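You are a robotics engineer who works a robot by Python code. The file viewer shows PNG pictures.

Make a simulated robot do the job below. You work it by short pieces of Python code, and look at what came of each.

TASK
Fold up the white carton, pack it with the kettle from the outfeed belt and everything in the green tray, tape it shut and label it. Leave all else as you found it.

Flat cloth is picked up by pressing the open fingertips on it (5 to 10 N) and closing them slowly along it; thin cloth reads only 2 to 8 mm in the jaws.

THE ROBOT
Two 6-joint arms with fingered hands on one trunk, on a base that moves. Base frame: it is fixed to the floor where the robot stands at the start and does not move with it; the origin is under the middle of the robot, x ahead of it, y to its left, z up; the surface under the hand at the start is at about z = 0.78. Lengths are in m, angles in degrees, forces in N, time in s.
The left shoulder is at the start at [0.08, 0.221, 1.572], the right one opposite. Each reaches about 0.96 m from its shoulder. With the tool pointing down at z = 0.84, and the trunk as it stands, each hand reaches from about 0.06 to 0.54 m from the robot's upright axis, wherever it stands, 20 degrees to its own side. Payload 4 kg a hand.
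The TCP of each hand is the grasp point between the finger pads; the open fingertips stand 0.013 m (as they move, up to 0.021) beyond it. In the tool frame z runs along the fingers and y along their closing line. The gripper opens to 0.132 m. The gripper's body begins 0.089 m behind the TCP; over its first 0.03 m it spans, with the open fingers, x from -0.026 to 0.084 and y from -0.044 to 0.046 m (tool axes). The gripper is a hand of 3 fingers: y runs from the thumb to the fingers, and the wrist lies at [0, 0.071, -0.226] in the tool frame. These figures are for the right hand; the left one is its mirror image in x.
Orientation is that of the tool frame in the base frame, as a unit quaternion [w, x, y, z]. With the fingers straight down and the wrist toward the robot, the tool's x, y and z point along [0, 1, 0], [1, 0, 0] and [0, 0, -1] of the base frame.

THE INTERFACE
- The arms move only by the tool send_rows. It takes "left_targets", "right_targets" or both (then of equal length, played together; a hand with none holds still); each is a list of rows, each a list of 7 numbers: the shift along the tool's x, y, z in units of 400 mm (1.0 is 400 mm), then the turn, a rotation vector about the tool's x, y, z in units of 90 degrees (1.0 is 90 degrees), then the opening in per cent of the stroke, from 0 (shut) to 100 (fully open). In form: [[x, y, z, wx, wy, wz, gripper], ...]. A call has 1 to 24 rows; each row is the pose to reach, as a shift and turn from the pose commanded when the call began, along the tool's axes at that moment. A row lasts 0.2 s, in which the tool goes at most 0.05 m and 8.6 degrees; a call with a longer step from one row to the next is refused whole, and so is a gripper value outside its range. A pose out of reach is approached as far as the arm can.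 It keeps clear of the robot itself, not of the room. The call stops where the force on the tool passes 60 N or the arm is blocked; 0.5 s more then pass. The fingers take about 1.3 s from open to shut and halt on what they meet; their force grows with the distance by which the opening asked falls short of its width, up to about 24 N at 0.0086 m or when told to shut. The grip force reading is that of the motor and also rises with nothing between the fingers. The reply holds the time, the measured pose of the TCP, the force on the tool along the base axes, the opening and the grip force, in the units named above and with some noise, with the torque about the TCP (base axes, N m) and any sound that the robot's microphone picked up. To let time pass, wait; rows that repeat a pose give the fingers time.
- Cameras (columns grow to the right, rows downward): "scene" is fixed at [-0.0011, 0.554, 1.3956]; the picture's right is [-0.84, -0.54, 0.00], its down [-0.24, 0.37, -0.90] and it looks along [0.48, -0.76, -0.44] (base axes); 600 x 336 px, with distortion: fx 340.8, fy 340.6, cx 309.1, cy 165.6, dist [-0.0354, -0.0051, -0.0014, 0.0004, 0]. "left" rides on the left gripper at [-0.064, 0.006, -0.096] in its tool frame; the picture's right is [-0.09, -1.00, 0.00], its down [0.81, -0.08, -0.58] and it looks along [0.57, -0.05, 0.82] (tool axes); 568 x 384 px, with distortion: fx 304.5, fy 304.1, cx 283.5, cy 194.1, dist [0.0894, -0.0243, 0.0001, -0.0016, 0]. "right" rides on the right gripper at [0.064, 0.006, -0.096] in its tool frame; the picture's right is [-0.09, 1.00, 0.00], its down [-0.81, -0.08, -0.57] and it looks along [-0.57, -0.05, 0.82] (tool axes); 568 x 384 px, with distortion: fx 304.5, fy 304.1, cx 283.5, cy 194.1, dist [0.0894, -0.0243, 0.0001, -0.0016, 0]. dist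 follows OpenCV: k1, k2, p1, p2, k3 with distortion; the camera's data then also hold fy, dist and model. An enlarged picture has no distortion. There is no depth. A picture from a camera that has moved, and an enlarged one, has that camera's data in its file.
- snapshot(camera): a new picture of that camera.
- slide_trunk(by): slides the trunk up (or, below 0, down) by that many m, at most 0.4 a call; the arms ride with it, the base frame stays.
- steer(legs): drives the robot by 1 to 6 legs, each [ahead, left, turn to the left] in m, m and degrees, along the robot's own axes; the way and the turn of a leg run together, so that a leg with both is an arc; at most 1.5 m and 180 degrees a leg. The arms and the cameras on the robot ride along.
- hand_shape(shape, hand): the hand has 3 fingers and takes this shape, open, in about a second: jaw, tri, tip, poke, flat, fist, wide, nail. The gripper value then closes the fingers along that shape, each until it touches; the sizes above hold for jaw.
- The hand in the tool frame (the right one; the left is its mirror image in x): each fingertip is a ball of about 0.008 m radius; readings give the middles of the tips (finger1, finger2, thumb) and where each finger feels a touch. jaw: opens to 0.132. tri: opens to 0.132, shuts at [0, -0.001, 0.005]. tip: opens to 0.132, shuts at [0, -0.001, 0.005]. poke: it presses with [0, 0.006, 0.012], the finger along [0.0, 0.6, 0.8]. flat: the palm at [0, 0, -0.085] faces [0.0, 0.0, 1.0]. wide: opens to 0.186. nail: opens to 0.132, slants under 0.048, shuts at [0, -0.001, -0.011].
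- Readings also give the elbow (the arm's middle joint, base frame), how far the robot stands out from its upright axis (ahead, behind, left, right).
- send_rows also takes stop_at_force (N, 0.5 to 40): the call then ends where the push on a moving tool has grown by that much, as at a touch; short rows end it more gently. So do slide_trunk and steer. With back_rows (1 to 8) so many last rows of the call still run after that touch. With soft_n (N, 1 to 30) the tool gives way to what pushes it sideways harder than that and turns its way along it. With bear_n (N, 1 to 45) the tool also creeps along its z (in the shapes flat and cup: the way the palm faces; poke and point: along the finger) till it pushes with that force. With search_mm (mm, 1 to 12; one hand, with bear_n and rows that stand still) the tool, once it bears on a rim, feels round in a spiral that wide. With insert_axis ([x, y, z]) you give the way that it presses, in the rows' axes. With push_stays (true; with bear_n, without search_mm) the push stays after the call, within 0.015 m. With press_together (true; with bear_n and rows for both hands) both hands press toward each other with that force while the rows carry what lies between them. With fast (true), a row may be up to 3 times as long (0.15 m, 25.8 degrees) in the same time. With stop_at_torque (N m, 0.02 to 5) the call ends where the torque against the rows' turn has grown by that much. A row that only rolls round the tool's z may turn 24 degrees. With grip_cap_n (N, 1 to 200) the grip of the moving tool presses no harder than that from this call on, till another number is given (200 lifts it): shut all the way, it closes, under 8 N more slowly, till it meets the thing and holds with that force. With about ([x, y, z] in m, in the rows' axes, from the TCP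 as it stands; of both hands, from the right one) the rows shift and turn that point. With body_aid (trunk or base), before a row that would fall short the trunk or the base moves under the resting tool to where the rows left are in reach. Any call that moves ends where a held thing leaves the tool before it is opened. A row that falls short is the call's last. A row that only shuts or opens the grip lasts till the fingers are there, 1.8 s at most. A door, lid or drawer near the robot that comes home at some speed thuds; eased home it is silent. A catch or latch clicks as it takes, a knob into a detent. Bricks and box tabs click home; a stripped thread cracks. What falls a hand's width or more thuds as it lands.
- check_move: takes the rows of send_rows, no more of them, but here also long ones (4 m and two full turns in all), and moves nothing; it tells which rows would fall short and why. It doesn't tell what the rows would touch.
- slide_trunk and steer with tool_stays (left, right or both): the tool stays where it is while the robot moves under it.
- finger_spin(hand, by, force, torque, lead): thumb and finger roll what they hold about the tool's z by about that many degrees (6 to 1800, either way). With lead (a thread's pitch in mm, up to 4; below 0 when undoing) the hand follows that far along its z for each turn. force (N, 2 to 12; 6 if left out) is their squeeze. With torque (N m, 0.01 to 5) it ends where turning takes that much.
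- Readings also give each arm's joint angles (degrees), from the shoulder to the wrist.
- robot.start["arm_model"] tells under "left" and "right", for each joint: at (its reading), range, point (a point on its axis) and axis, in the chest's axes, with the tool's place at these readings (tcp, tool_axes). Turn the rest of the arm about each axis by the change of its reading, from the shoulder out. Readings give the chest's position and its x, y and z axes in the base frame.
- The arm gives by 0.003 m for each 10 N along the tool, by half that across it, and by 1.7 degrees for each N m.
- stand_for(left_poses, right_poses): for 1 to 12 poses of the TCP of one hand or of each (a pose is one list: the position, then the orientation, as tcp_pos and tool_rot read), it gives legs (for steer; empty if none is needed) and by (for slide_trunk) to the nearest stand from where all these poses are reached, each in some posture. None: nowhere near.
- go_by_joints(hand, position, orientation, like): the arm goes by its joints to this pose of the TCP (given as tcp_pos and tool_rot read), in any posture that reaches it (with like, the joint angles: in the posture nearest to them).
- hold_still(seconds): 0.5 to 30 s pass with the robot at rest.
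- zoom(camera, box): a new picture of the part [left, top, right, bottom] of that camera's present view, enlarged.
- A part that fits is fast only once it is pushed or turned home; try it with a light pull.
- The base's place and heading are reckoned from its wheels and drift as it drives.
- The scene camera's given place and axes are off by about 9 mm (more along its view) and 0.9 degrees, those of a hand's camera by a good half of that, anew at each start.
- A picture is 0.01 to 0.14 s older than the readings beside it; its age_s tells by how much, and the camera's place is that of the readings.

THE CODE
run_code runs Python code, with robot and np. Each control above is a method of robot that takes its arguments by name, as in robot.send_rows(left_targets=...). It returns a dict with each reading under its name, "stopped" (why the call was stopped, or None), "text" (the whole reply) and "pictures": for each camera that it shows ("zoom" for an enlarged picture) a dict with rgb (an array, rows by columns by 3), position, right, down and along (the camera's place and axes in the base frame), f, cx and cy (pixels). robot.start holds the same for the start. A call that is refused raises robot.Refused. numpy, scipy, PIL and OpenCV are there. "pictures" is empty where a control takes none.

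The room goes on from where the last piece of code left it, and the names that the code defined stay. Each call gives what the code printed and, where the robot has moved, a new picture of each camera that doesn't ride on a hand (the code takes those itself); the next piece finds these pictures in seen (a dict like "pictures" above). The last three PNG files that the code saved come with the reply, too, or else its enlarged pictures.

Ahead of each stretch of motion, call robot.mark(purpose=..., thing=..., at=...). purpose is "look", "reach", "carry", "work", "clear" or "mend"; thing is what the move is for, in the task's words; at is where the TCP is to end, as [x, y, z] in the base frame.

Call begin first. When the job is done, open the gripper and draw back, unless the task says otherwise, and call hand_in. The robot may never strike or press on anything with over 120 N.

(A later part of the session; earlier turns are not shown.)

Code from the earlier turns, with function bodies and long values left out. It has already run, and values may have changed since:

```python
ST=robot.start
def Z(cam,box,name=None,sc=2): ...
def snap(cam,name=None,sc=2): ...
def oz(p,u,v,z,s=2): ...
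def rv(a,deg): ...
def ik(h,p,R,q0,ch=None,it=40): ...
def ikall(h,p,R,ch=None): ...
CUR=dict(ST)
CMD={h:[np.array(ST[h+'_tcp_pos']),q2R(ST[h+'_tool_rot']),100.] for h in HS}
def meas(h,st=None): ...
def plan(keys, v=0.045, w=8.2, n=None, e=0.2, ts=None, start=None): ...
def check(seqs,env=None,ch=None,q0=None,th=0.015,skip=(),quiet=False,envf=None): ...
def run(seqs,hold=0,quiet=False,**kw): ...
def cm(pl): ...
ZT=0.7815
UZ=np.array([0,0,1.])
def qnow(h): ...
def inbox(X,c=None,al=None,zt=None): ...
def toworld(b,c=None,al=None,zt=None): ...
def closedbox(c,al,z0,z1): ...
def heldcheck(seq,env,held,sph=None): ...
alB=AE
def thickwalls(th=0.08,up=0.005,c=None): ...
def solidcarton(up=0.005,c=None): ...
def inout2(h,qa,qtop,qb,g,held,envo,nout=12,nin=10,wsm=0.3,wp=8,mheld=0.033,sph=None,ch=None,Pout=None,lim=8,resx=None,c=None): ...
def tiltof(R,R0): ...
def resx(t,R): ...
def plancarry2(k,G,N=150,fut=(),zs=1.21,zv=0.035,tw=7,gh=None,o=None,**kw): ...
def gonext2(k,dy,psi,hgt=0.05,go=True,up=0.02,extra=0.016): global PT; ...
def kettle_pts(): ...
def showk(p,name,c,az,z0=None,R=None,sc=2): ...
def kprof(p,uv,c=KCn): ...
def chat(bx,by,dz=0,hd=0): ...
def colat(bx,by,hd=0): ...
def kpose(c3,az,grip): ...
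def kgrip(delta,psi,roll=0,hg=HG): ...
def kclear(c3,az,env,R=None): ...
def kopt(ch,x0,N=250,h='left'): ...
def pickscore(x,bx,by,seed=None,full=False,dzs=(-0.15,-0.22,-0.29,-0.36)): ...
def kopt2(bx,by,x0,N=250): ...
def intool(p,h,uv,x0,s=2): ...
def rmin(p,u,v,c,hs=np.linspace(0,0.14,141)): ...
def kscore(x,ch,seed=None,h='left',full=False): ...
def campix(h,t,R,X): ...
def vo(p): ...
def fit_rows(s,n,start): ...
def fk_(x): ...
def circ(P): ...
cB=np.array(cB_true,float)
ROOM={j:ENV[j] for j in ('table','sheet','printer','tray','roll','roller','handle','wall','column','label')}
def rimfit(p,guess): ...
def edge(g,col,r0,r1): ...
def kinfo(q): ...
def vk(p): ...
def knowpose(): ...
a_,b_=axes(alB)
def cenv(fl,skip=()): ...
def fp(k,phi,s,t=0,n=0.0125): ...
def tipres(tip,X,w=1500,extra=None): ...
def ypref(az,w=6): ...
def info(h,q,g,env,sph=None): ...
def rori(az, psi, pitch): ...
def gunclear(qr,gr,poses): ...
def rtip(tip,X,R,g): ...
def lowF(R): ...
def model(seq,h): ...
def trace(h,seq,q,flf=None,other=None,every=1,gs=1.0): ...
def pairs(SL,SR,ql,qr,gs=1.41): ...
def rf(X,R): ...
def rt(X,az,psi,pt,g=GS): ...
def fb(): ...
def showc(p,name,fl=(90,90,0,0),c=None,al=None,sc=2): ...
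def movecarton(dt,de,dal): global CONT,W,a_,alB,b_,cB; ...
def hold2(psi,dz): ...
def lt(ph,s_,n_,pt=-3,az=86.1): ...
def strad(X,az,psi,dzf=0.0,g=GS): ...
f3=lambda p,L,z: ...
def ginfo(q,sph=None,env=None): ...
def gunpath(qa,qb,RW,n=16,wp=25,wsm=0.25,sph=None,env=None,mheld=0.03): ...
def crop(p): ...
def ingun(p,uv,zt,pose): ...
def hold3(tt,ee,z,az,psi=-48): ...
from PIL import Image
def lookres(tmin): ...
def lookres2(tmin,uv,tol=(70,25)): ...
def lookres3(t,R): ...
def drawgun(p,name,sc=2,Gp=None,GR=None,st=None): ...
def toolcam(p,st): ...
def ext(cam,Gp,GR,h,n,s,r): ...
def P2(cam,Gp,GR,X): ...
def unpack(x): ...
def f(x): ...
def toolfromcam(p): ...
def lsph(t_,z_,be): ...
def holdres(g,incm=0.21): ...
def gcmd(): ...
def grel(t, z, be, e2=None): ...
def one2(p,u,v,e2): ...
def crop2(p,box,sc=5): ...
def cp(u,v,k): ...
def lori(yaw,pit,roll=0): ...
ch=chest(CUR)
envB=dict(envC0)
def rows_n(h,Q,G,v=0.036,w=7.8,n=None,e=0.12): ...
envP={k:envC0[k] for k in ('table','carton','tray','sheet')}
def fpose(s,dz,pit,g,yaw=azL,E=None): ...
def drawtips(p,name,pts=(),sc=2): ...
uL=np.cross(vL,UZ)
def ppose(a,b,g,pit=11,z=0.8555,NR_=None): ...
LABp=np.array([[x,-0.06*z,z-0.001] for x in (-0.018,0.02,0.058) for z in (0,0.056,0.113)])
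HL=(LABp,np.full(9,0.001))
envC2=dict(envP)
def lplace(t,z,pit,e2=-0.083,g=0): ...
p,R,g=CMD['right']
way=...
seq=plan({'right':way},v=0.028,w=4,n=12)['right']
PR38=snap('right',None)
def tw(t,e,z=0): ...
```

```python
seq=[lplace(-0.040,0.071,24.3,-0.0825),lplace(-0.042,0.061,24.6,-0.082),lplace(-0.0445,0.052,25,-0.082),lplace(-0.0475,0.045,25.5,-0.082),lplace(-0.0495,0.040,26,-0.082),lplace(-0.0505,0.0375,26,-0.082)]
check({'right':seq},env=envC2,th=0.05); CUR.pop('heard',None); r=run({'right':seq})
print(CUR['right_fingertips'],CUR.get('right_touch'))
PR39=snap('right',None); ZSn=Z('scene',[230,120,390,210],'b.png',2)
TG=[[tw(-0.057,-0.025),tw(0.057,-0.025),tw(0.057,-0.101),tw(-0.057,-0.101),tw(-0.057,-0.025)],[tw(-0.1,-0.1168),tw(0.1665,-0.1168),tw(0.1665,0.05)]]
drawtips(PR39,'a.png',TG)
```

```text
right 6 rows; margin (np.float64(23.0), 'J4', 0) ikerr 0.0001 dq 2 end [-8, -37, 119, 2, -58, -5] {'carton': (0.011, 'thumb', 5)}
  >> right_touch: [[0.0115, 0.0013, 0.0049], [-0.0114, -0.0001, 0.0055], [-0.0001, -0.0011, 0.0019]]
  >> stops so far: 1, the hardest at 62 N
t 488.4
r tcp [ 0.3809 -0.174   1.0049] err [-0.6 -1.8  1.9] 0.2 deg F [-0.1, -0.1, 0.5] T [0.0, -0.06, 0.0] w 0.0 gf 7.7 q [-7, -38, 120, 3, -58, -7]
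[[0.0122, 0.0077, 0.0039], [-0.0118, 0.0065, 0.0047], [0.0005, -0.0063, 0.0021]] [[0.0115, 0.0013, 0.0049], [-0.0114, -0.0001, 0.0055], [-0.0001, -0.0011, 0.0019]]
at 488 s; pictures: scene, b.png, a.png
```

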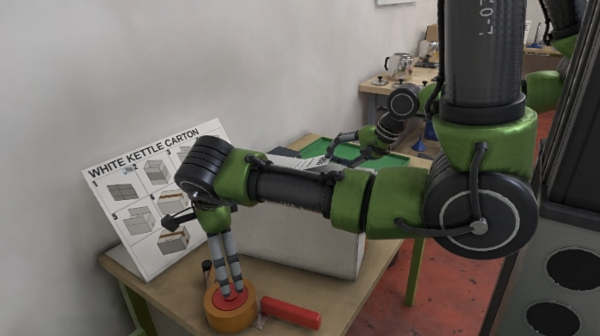

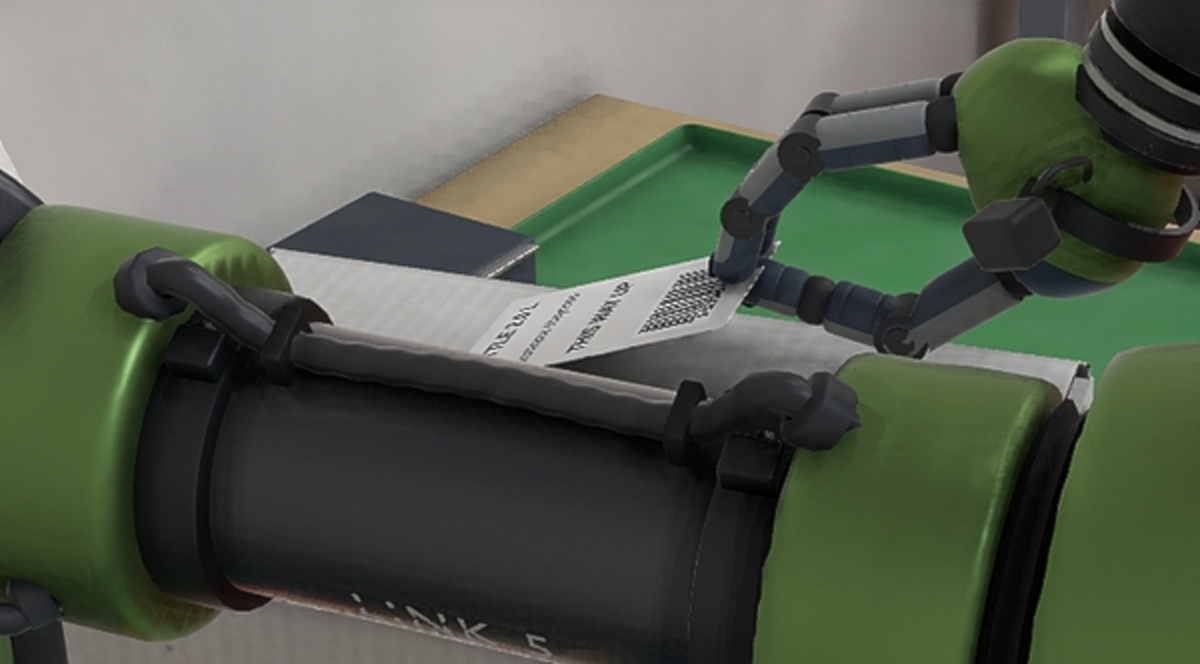

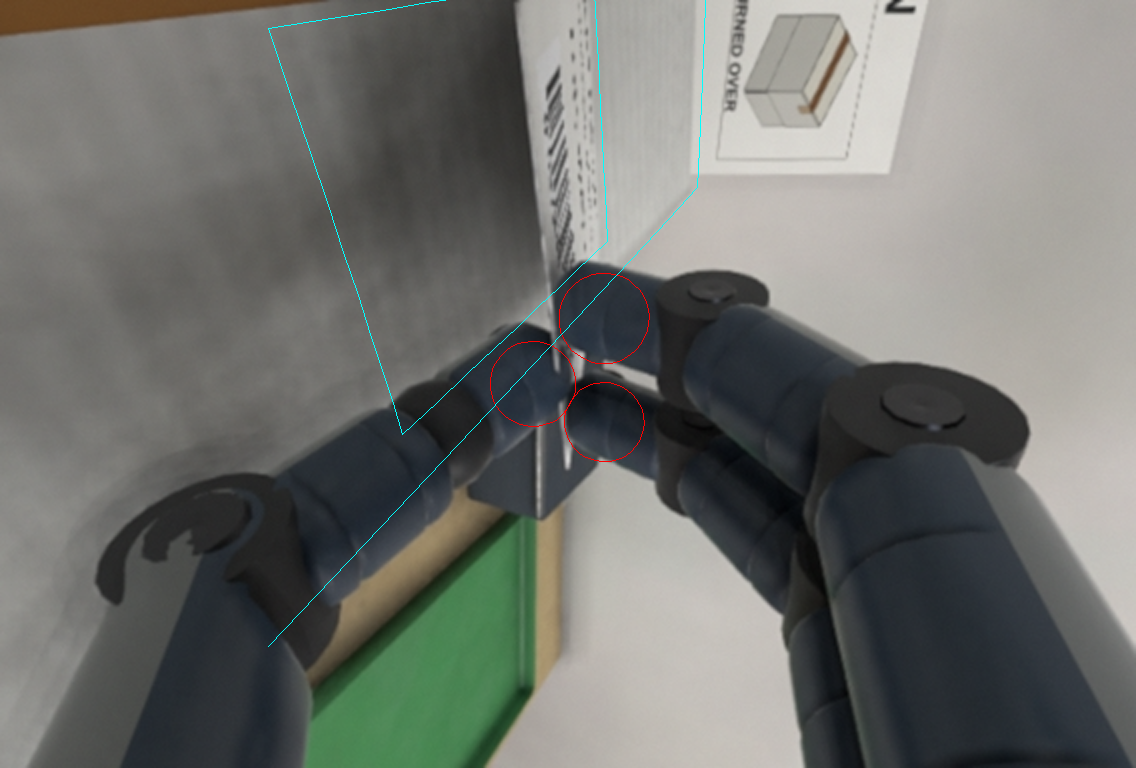

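```python
p,R,g=CMD['right']; CUR.pop('heard',None)
seq=[(p,R,5),(p-a_*0.002,R,9),(p-a_*0.009,R,11),(p-a_*0.019+UZ*0.002,R,12),(p-a_*0.026+UZ*0.008,lori(alB,30),12),(p-a_*0.027+UZ*0.016,lori(alB,36),12)]
check({'right':model(seq,'right')},env=envC2,th=0.05)
robot.mark(purpose='clear',thing='label',at=[round(float(x),3) for x in seq[-1][0]])
r=run({'right':seq})
PR40=snap('right',None); ZSn=Z('scene',[230,120,390,210],'b.png',2); drawtips(PR40,'a.png',TG)
```

```text
right 6 rows; margin (np.float64(20.2), 'J4', 5) ikerr 0.0002 dq 11 end [-8, -38, 127, 1, -75, -5] {'carton': (0.008, 'thumb', 2)}
  >> stops so far: 1, the hardest at 62 N
t 490.7
r tcp [ 0.3556 -0.1793  1.0201] err [ 0.5 -1.4  1.1] 0.4 deg F [-0.2, -0.3, -0.4] T [-0.02, 0.02, -0.01] w 0.0215 gf 0.1 q [-8, -39, 127, 1, -74, -5]
at 491 s; pictures: scene, b.png, a.png
```

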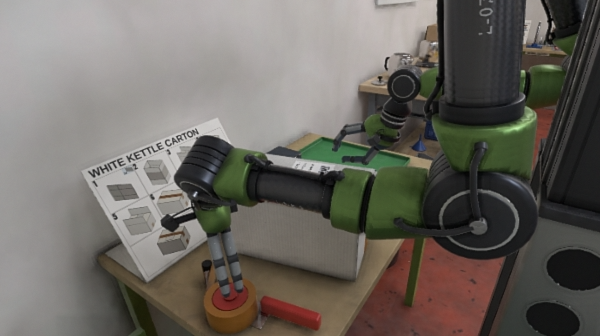

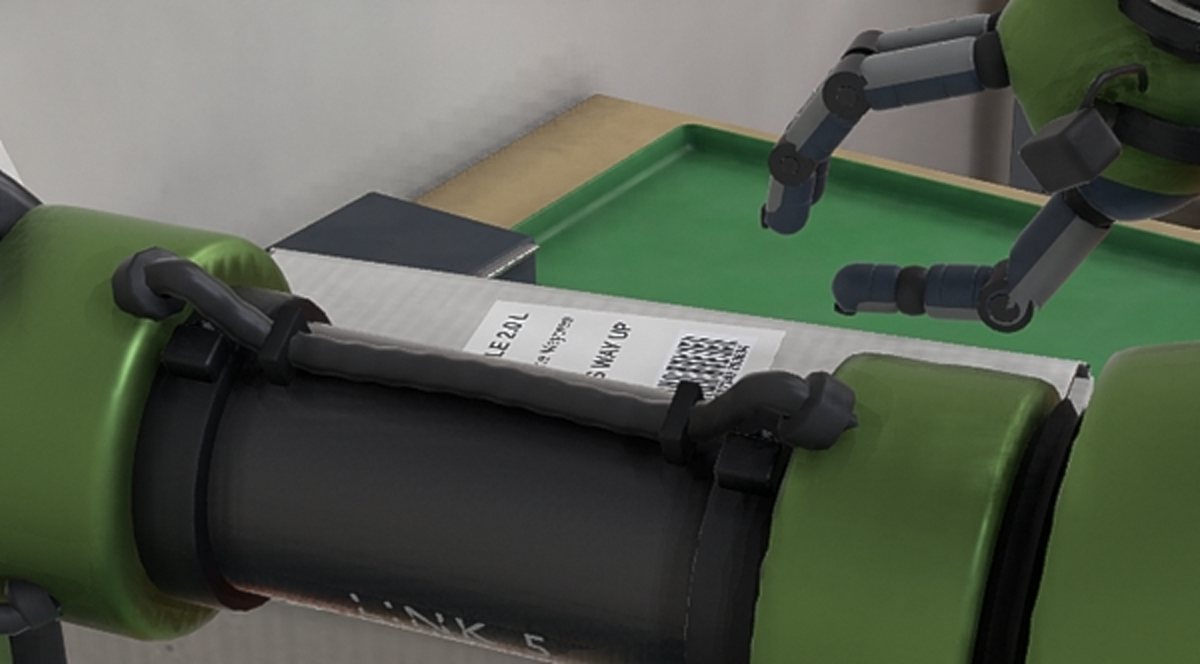

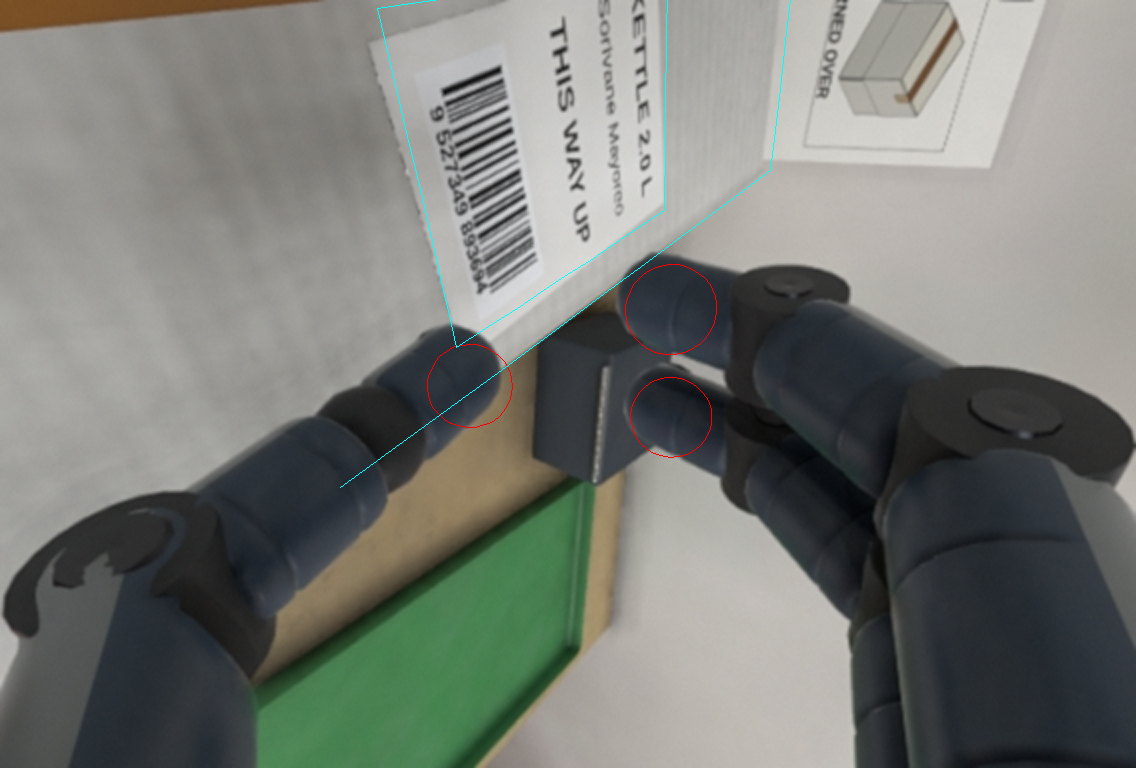

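```python
print(inbox(np.array([oz(PR40,370,43,0.966),oz(PR40,663,215,0.966),oz(PR40,495,338,0.966),oz(PR40,300,2,0.966),oz(PR40,766,160,0.966)]),zt=0.9655).round(4))
def tpose(t,e,dz,pit=60,g=0):
    R=lori(alB,pit); return tw(t,e,0.0007+0.008+dz)-R@np.array([0,-0.0075,0.002]),R,g
for pit in (55,60,65):
    for t_ in (-0.04,0,0.04):
        p_,R_,_=tpose(t_,-0.067,0,pit); q=ik('right',p_,R_,qnow('right'),ch)[0]; print(pit,t_,info('right',q,0,envC2))
seq=plan({'right':[tpose(-0.035,-0.073,0.035,48,5),tpose(0,-0.067,0.005,60)]},v=0.02,w=5.5,n=6)['right']; check({'right':model(seq,'right')},env=envC2,th=0.03); print(cm({'right':seq}))
```

```text
[[-0.0611 -0.0302  0.0005]
 [ 0.0549 -0.1019  0.0005]
 [-0.0431 -0.1051  0.0005]
 [-0.0734 -0.0227  0.0005]
 [ 0.1568 -0.1092  0.0005]]
55 -0.04 [-0.037 -0.068  0.017] q [-13, -20, 117, 0, -101, 1] az -0 ypitch 35 psi 0 | carton thumb 0.004 | tip carton -0.001
55 0 [ 0.003 -0.068  0.017] q [-13, -14, 112, 0, -103, 1] az -0 ypitch 35 psi 0 | carton thumb 0.004 | tip carton -0.001
55 0.04 [ 0.043 -0.068  0.017] q [-13, -8, 106, 0, -103, 1] az -0 ypitch 35 psi 0 | carton thumb 0.004 | tip carton -0.001
60 -0.04 [-0.037 -0.068  0.016] q [-13, -17, 115, 0, -108, 1] az -0 ypitch 30 psi 0 | carton thumb 0.006 | tip carton -0.001
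60 0 [ 0.004 -0.068  0.017] q [-13, -11, 110, 0, -109, 1] az -0 ypitch 30 psi 0 | carton thumb 0.006 | tip carton -0.001
60 0.04 [ 0.044 -0.068  0.017] q [-13, -5, 104, 0, -109, 1] az -0 ypitch 30 psi 0 | carton thumb 0.006 | tip carton -0.001
65 -0.04 [-0.036 -0.068  0.016] q [-13, -14, 113, 0, -114, 1] az -0 ypitch 25 psi 0 | carton thumb 0.007 | tip carton -0.001
65 0 [ 0.004 -0.068  0.016] q [-13, -8, 107, 0, -114, 1] az -0 ypitch 25 psi 0 | carton thumb 0.007 | tip carton -0.001
65 0.04 [ 0.044 -0.068  0.016] q [-13, -2, 101, 0, -114, 1] az -0 ypitch 25 psi 0 | carton thumb 0.007 | tip carton -0.001
right 6 rows; margin (np.float64(5.4), 'J6', 5) ikerr 0.0000 dq 9 end [-13, -11, 110, 0, -110, 1] {'carton': (0.003, 'tip', 5)}
True
at 491 s; pictures: scene
```

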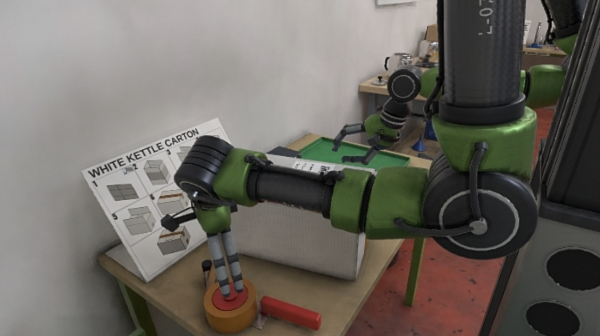

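```python
PP=57
seq=plan({'right':[tpose(-0.035,-0.073,0.033,47,5),tpose(-0.002,-0.067,0.004,PP,1)]},v=0.02,w=5.5,n=6)['right']
robot.mark(purpose='work',thing='label',at=[round(float(x),3) for x in tpose(-0.002,-0.067,0,PP)[0]])
CUR.pop('heard',None); r=run({'right':seq},quiet=True,grip_cap_n=200); print(r['stopped'],CUR.get('heard'))
p,R,g=CMD['right']
r=run({'right':[(p-UZ*d,R,g) for d in (0.003,0.006,0.008,0.008,0.008,0.008,0.008)]},bear_n=10,insert_axis=[float(x) for x in R.T@(-UZ)])
print(r['text'][-700:])
tt=np.array(CUR['right_fingertips']); p,R=meas('right'); print(inbox(p+tt@R.T,zt=0.9655).round(4))
PR41=snap('right',None); ZSn=Z('scene',[230,120,390,210],'b.png',2); drawtips(PR41,'a.png',TG)
```

```text
None None
  >> left_mean force: [0.32, -0.16, 0.0]
  >> right_mean force: [-1.6, -1.69, 12.54]
  >> right_touch: [-, -, [0.0002, -0.0013, 0.0059]]
  >> stops so far: 1, the hardest at 62 N
t 494.3
r tcp [ 0.4296 -0.1462  0.9747] err [-1.1 -0.3  2.7] 0.0 deg F [-2.2, -0.6, 9.8] T [0.03, -0.01, -0.01] w 0.0 gf 5.7 q [-13, -14, 111, 0, -104, 1]
ht_torque: [0.03, -0.01, -0.01]
right_grip_width: 0.0
right_grip_force: 5.7
right_shape: wide
right_fingertips: [[0.0118, 0.005, 0.0051], [-0.0117, 0.0047, 0.0053], [0.0, -0.0003, 0.0016]]
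right_touch: [-, -, [0.0002, -0.0013, 0.0059]]
right_joint angles: [-13.2, -13.7, 0.0, 110.7, 0.2, -103.7, 0.8]
right_elbow: [0.0322, -0.2369, 1.1976]
right joints allow a turn about the tool's z of: [170.0, -170.0]
trunk travel left (down, up): [-0.824, 0.016]
robot x, y, heading: [-0.0029, -0.0039, -0.2]
stands out: [0.475, 0.29, 0.329, 0.307]
chest position: [0.0026, -0.0058, 1.5715]
chest axes: [[1.0, -0.0022, -0.0002], [0.0022, 1.0, -0.0001], [0.0002, 0.0001, 1.0]]
stops so far: 1, the hardest at 62 N
[[ 0.0089 -0.055   0.0077]
 [ 0.0088 -0.0785  0.0073]
 [ 0.0026 -0.0668  0.0077]]
at 494 s; pictures: scene, b.png, a.png
```

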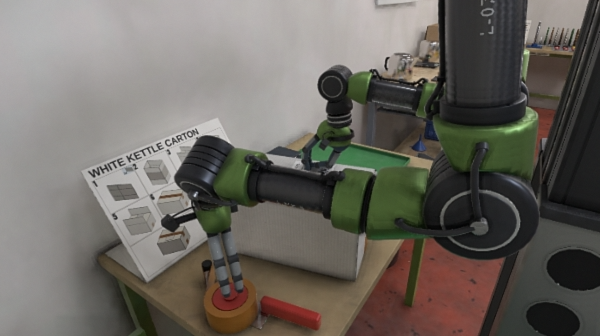

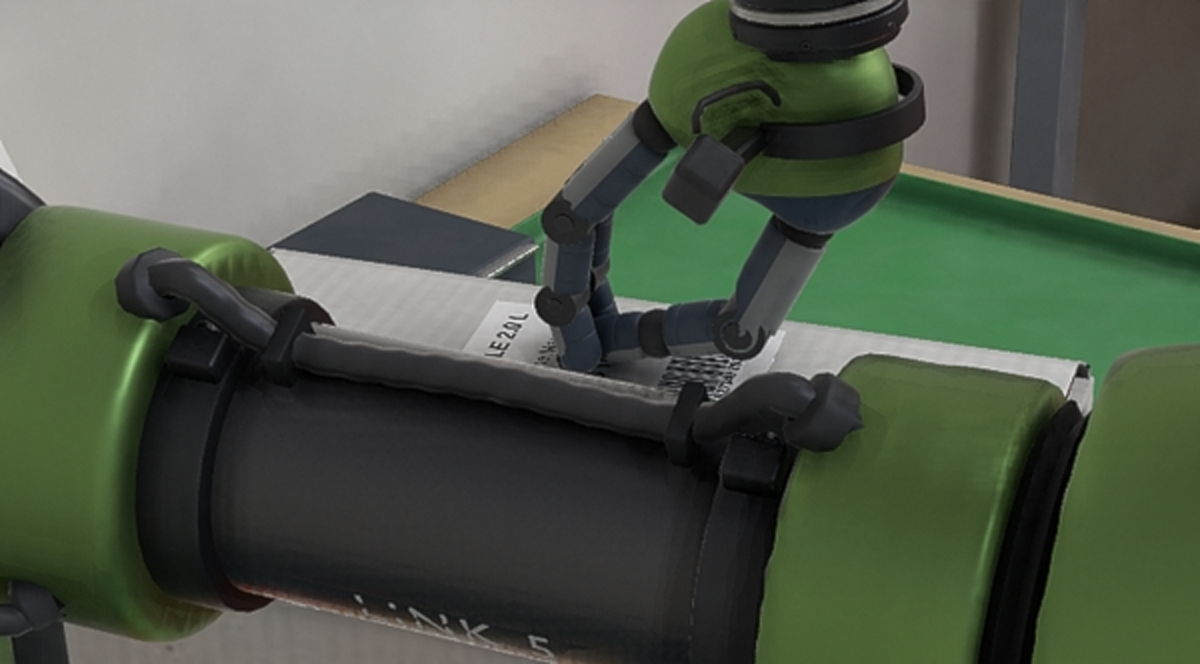

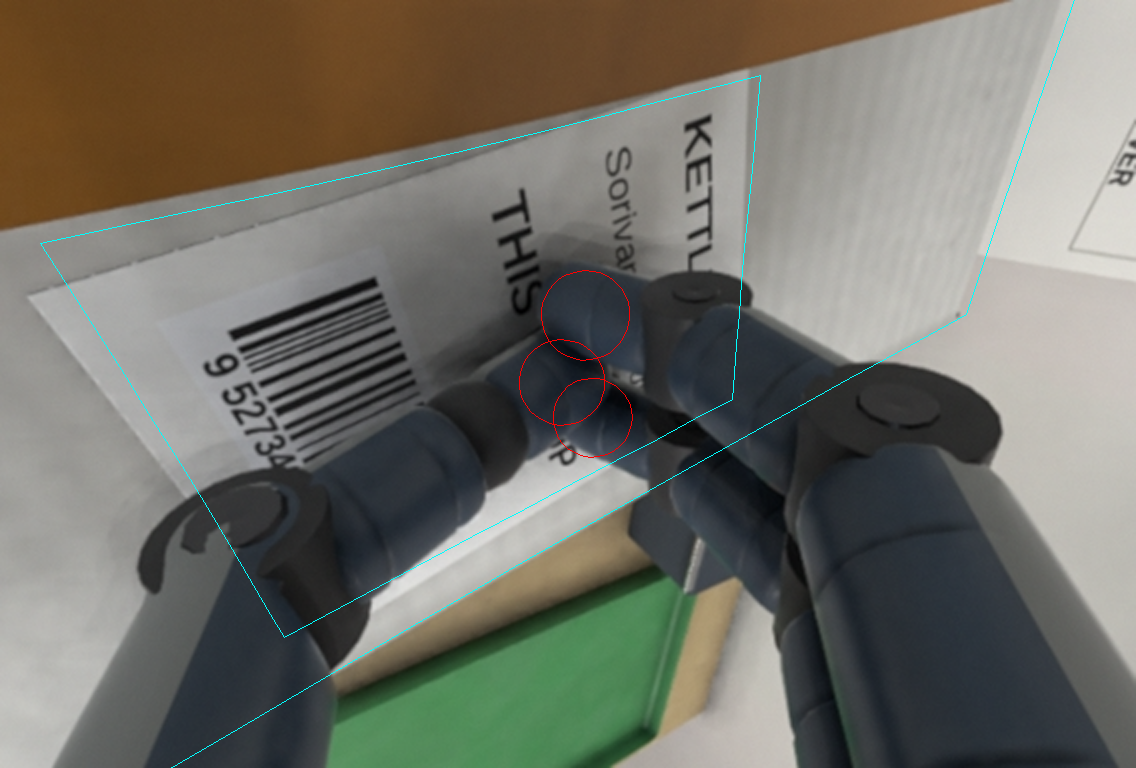

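```python
p,R,g=CMD['right']; CUR.pop('heard',None)
r=run({'right':[(p+UZ*0.0045,R,g)]}); p,R,g=CMD['right']
ax=[float(x) for x in R.T@(-UZ)]
ds=[0,0.002,0.010,0.021,0.032,0.039,0.039]
r=run({'right':[(p+a_*d-UZ*0.0015+b_*d*0.06,R,g) for d in ds]},bear_n=5.3,insert_axis=ax); fb(); print(CUR.get('right_touch'))
PR42=snap('right',None); drawtips(PR42,'a.png',TG); ZSo=Z('scene',[230,120,390,210],'b.png',2)
```

```text
>> stops so far: 1, the hardest at 62 N
t 495.1
r tcp [ 0.4298 -0.1459  0.9765] err [-0.9  0.  -0. ] 0.2 deg F [0.3, -0.7, 0.5] T [0.0, 0.0, -0.01] w 0.0 gf 9.9 q [-13, -14, 111, 0, -104, 1]
  >> stops so far: 1, the hardest at 62 N
t 497.0
r tcp [ 0.4676 -0.1343  0.9753] err [-0.5 -0.2  1.5] 0.0 deg F [-0.9, -0.6, 5.5] T [-0.01, 0.01, 0.0] w 0.0 gf 5.0 q [-14, -8, 105, 0, -105, 1]
left F box [0.4 0.2 0. ]
right F box [-1.  -0.4  5.5]
[None, None, [0.0002, -0.0013, 0.0059]]
at 497 s; pictures: scene, a.png, b.png
```

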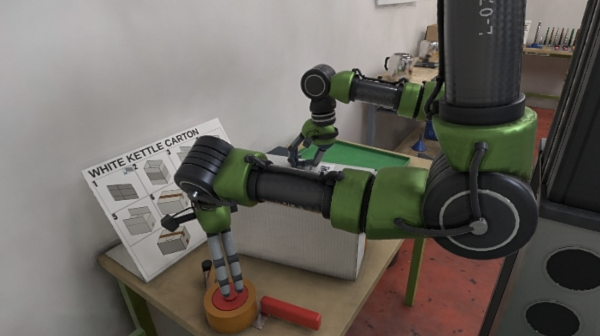

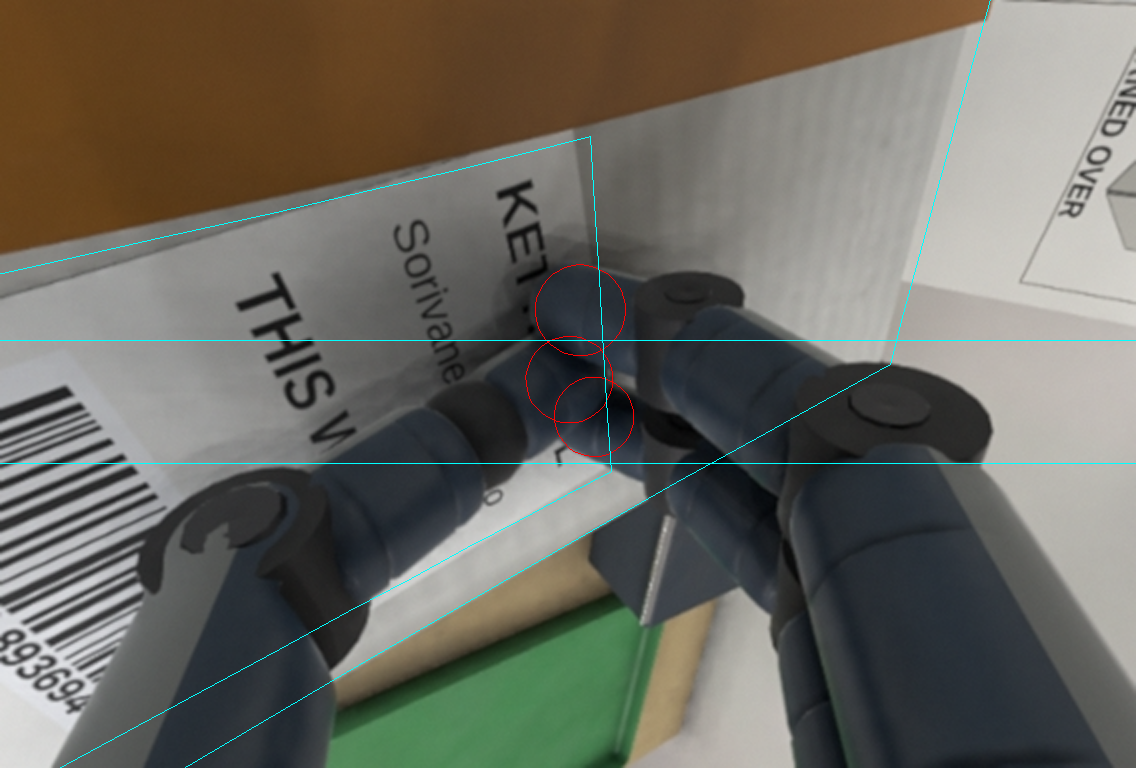

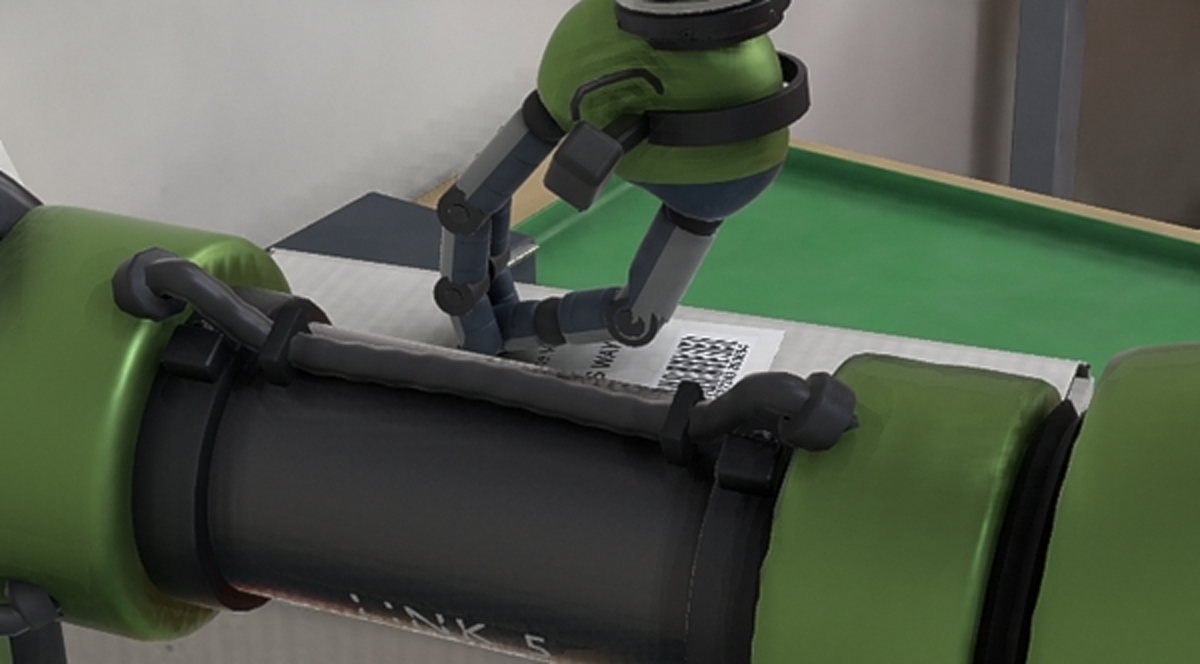

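```python
p,R,g=CMD['right']; CUR.pop('heard',None); ax=[float(x) for x in R.T@(-UZ)]
ds=[0.003,0.012,0.026,0.042,0.058,0.072,0.082,0.086]
r=run({'right':[(p-a_*d-b_*d*0.06,R,g) for d in ds]},bear_n=3.5,insert_axis=ax); fb()
tt=np.array(CUR['right_fingertips']); p,R=meas('right'); print(inbox(p+tt@R.T,zt=0.9655).round(4))
PR43=snap('right','a.png')
print(meas('left',ST)[0],meas('right',ST)[0],ST['left_joint angles'],ST['right_joint angles'])
p,R,g=CMD['right']; pL,RL,gL=CMD['left']
endR=(np.array([0.40,-0.30,1.12]),lori(0,45),71); endL=(np.array([0.41,0.27,1.10]),rv(UZ,0)@RL,100)
plF=plan({'right':[(p+UZ*0.025,R,8),(p+UZ*0.08-b_*0.03,lori(9,52),40),endR],'left':[endL]},v=0.03,w=5,n=9)
envF=dict(envB); envF['carton']=envC2['carton']; envF.update({k:ROOM[k] for k in ('roll','roller','handle')})
check({'right':model(plF['right'],'right'),'left':plF['left']},env=envF,th=0.06); print(cm(plF)); print([round(x[2]) for x in plF['right']])
```

```text
>> stops so far: 1, the hardest at 62 N
t 499.2
r tcp [ 0.3854 -0.1583  0.9758] err [ 0.  -0.1  1.1] 0.0 deg F [1.9, -0.5, 4.8] T [-0.02, -0.04, -0.03] w 0.0 gf 5.4 q [-13, -21, 116, 0, -102, 0]
left F box [ 0.1 -0.5  0.2]
right F box [ 1.8 -0.9  4.8]
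[[-0.0362 -0.0578  0.0084]
 [-0.0371 -0.0815  0.0085]
 [-0.0427 -0.0691  0.0099]]
[0.6511 0.2035 1.0073] [ 0.4858 -0.2909  0.879 ] [-1.6, 55.3, 0.0, 14.3, 1.1, -109.4, 1.6] [8.3, 18.9, 0.0, 56.3, -5.9, -114.7, -8.9]
left 9 rows; margin (np.float64(18.6), 'J4', 8) ikerr 0.0002 dq 4 end [19, -10, 128, 30, -93, 136] {}
right 9 rows; margin (np.float64(2.5), 'J6', 7) ikerr 0.0002 dq 7 end [19, -21, 138, 2, -112, -19] {'carton': (0.003, 'tip', 0), 'column': (0.039, 'elbow', 7)}
True
[4, 14, 30, 43, 52, 60, 66, 70, 71]
at 499 s; pictures: scene, a.png
```

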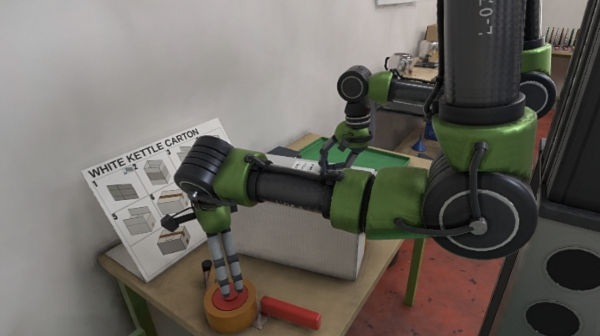

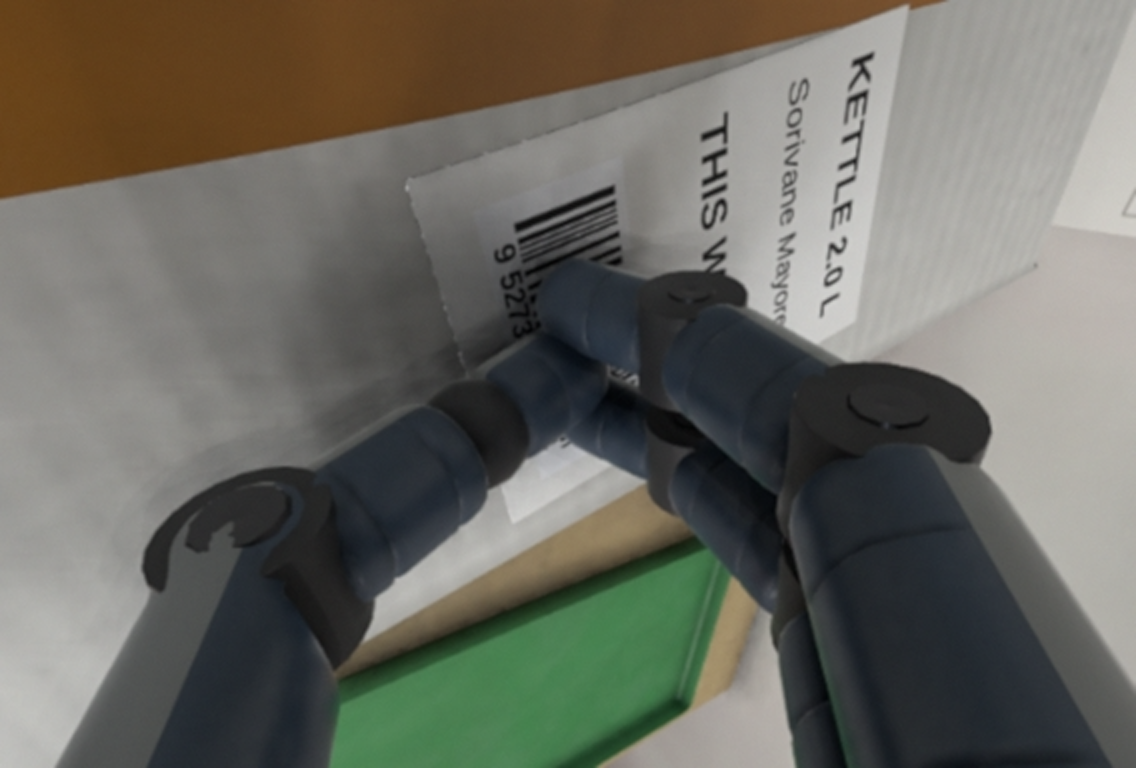

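```python
def ib(p,u,v): return inbox(oz(p,u,v,0.966),zt=0.9655)[0,:2].round(4)
print('40 NL',ib(PR40,370,43),'FR',ib(PR40,663,215),'tape',ib(PR40,300,2))
print('41 NL',ib(PR41,28,296),'FL',ib(PR41,749,69),'tape',ib(PR41,0,231),ib(PR41,1000,3))
print('42 FL',ib(PR42,573,130),'tape',ib(PR42,0,252),ib(PR42,965,25))
print('43 NL',ib(PR43,406,183),'FL',ib(PR43,906,7),'NR',ib(PR43,513,522),'FR',ib(PR43,857,322),'tape',ib(PR43,0,198),ib(PR43,940,2),'corner',ib(PR43,1038,267))
ZA=Z('right',[380,0,490,74],'a.png',2); ZB2=Z('right',[180,60,290,134],'b.png',2); ZSp=Z('scene',[230,120,390,210],'c.png',2)
```

```text
40 NL [-0.0611 -0.0302] FR [ 0.0549 -0.1019] tape [-0.0734 -0.0227]
41 NL [-0.0606 -0.0301] FL [ 0.0532 -0.0233] tape [-0.0594 -0.0228] [ 0.1315 -0.0234]
42 FL [ 0.0534 -0.0232] tape [-0.0211 -0.0227] [ 0.1582 -0.023 ]
43 NL [-0.0607 -0.0304] FL [ 0.0515 -0.0222] NR [-0.055  -0.1062] FR [ 0.0594 -0.0986] tape [-0.1037 -0.0228] [ 0.0629 -0.0229] corner [ 0.16   -0.1144]
at 499 s; pictures: a.png, b.png, c.png
```

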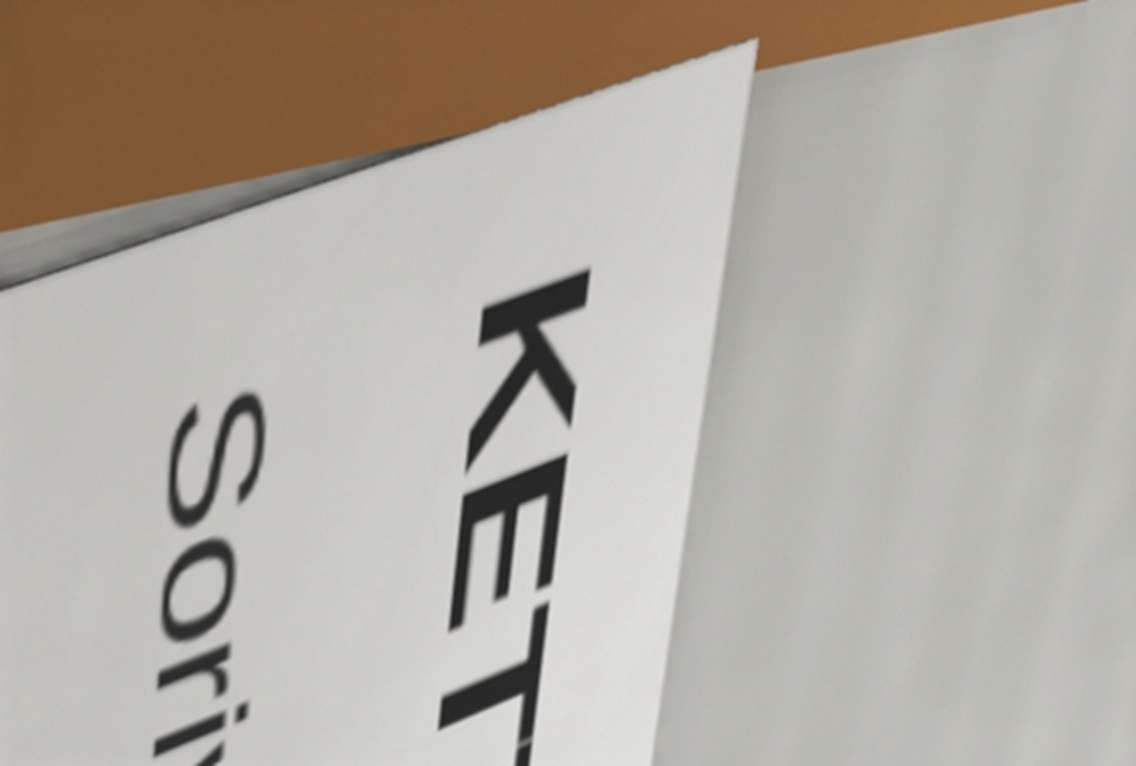

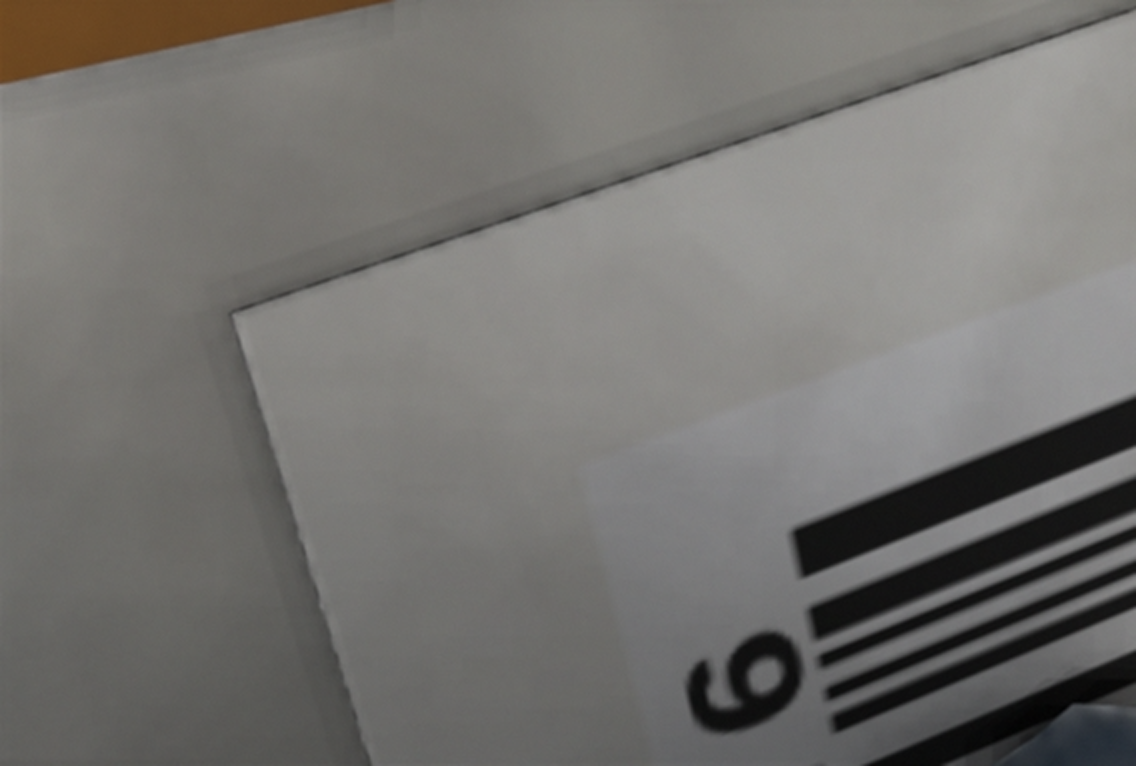

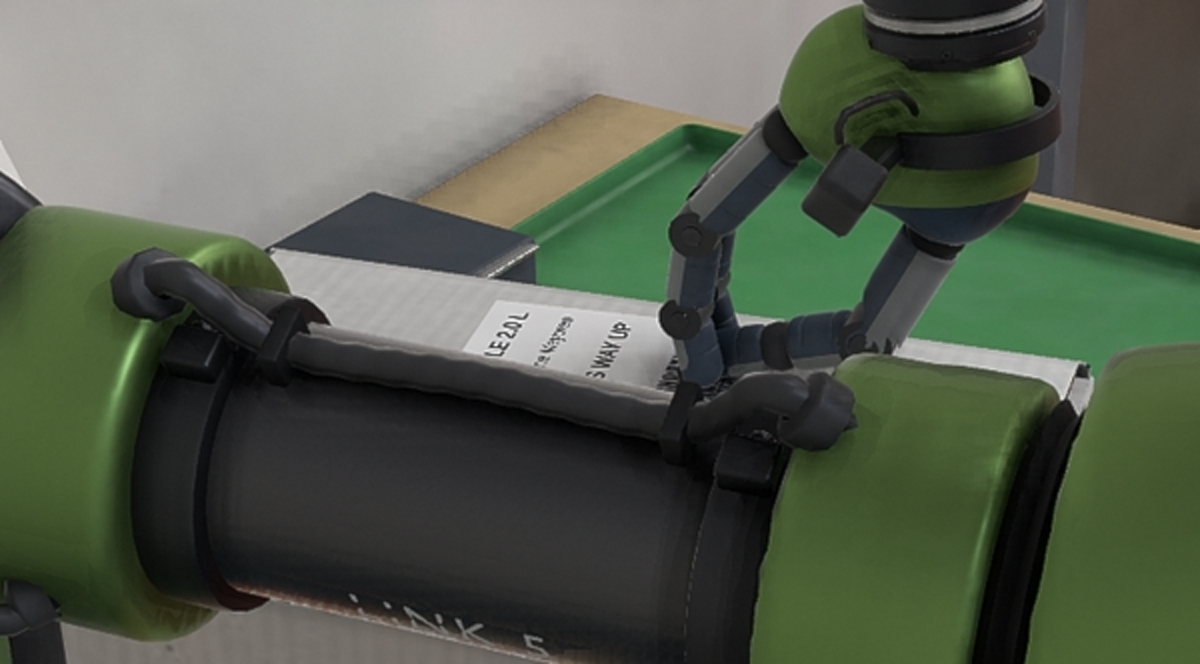

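```python
p,R,g=CMD['right']; CUR.pop('heard',None); ax=[float(x) for x in R.T@(-UZ)]
c0=np.array([-0.0427,-0.0691])
lp=[(-0.043,-0.076),(-0.041,-0.086),(-0.030,-0.0875),(-0.012,-0.0865),(0.008,-0.085),(0.026,-0.084),(0.038,-0.081),(0.040,-0.068),(0.039,-0.053),(0.035,-0.0415),(0.022,-0.0415),(0.003,-0.043),(-0.017,-0.0445),(-0.035,-0.046),(-0.045,-0.047)]
seq=[(p+a_*(t_-c0[0])+b_*(e_-c0[1]),R,g) for t_,e_ in lp]; check({'right':seq},env={k:envF[k] for k in ('column','sheet')})
r=run({'right':seq},bear_n=6.5,insert_axis=ax); fb()
tt=np.array(CUR['right_fingertips']); p,R=meas('right'); print(inbox(p+tt@R.T,zt=0.9655).round(4))
PR44=snap('right','a.png')
p,R,g=CMD['right']
endR=(np.array([0.44,-0.29,1.10]),lori(0,42),71)
plF=plan({'right':[(p+UZ*0.025,R,8),(p+UZ*0.075-b_*0.04+a_*0.01,lori(9,49),40),endR],'left':[endL]},v=0.03,w=5,n=9)
check({'right':model(plF['right'],'right'),'left':plF['left']},env=envF,th=0.06); print(cm(plF)); print([round(x[2]) for x in plF['right']])
```

```text
right 15 rows; margin (np.float64(10.7), 'J6', 8) ikerr 0.0002 dq 3 end [-18, -20, 116, 1, -102, 5] {}
  >> stops so far: 1, the hardest at 62 N
t 502.7
r tcp [ 0.3791 -0.1362  0.9753] err [0.1 0.  1.1] 0.0 deg F [2.2, 0.5, 5.1] T [0.01, -0.08, 0.02] w 0.0 gf 5.4 q [-18, -21, 116, 1, -102, 6]
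left F box [-0.1 -0.9  0.6]
right F box [2.3 0.  5.1]
[[-0.0377 -0.0348  0.0079]
 [-0.0386 -0.0585  0.0079]
 [-0.0442 -0.0461  0.0094]]
left 10 rows; margin (np.float64(18.6), 'J4', 9) ikerr 0.0001 dq 3 end [19, -10, 128, 30, -93, 136] {}
right 10 rows; margin (np.float64(9.0), 'J6', 7) ikerr 0.0001 dq 5 end [15, -18, 131, 2, -106, -14] {'carton': (0.001, 'tip', 0), 'column': (0.051, 'elbow', 7)}
True
[4, 12, 26, 39, 47, 55, 62, 67, 70, 71]
at 503 s; pictures: scene, a.png
```

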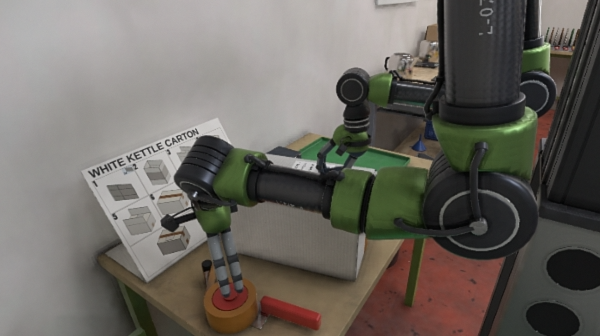

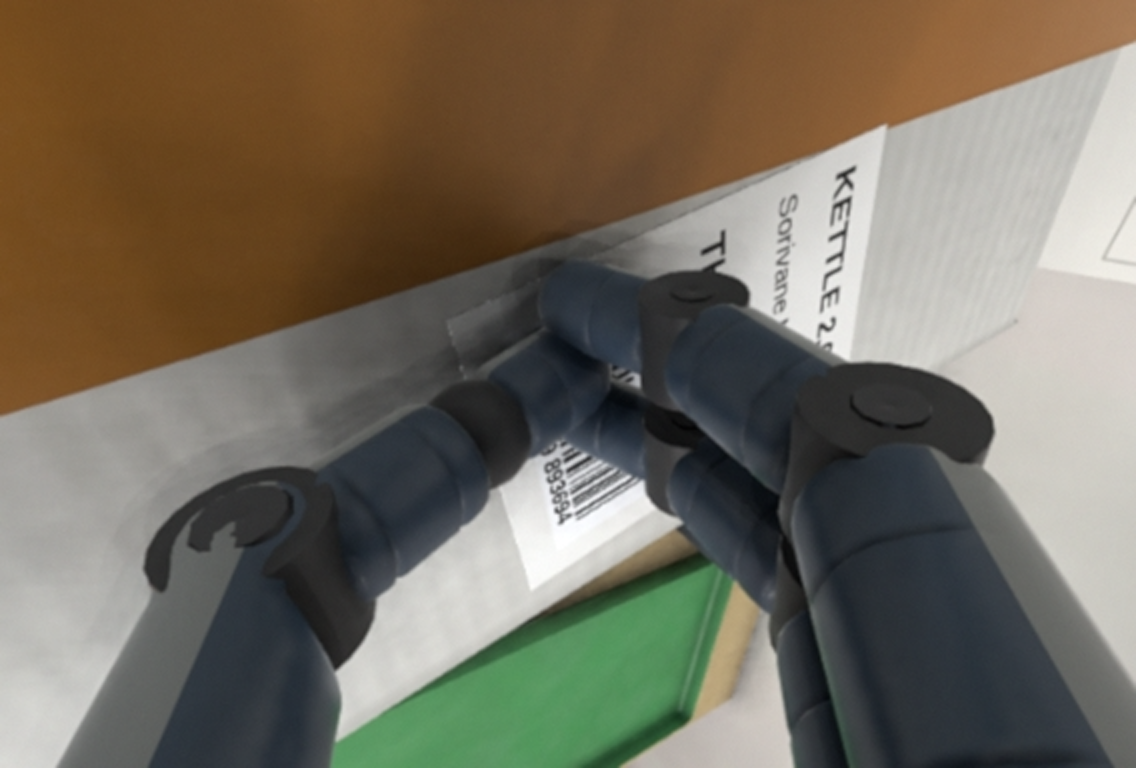

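```python
endR=(np.array([0.44,-0.30,1.11]),lori(0,42),100)
plF=plan({'right':[(p+UZ*0.03,R,3),(p+UZ*0.08-b_*0.045+a_*0.01,lori(9,49),45),endR],'left':[endL]},v=0.03,w=5,n=9)
check({'right':model(plF['right'],'right'),'left':plF['left']},env=envF,th=0.06); print([round(x[2]) for x in plF['right']])
if cm(plF):
    robot.mark(purpose='clear',thing='white carton',at=[round(float(x),3) for x in endR[0]])
    CUR.pop('heard',None); r=run(plF)
SF=snap('scene','a.png'); ZF=Z('scene',[200,125,400,300],'b.png',2); PL35=snap('left'); PR45=snap('right')
Image.fromarray(np.hstack([PL35['rgb'],PR45['rgb']])).save('c.png')
```

```text
left 11 rows; margin (np.float64(18.6), 'J4', 10) ikerr 0.0001 dq 3 end [19, -10, 128, 30, -93, 136] {}
right 11 rows; margin (np.float64(7.3), 'J6', 8) ikerr 0.0001 dq 5 end [17, -17, 132, 2, -108, -16] {'carton': (0.002, 'tip', 0), 'column': (0.051, 'elbow', 7)}
[1, 3, 15, 34, 49, 61, 72, 83, 91, 98, 100]
  >> stops so far: 1, the hardest at 62 N
t 505.5
r tcp [ 0.441  -0.3019  1.1093] err [ 1.  -1.9 -0.7] 0.3 deg F [-1.5, -0.4, -0.1] T [0.02, 0.01, -0.01] w 0.1575 gf 0.1 q [18, -18, 132, 2, -107, -17]
l tcp [0.4106 0.2696 1.1   ] err [ 0.6 -0.4  0. ] 0.4 deg F [0.5, 0.6, 1.3] T [0.0, 0.01, 0.01] w 0.1312 gf 0.0 q [19, -10, 129, 30, -93, 136]
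at 506 s; pictures: scene, a.png, b.png, c.png
```

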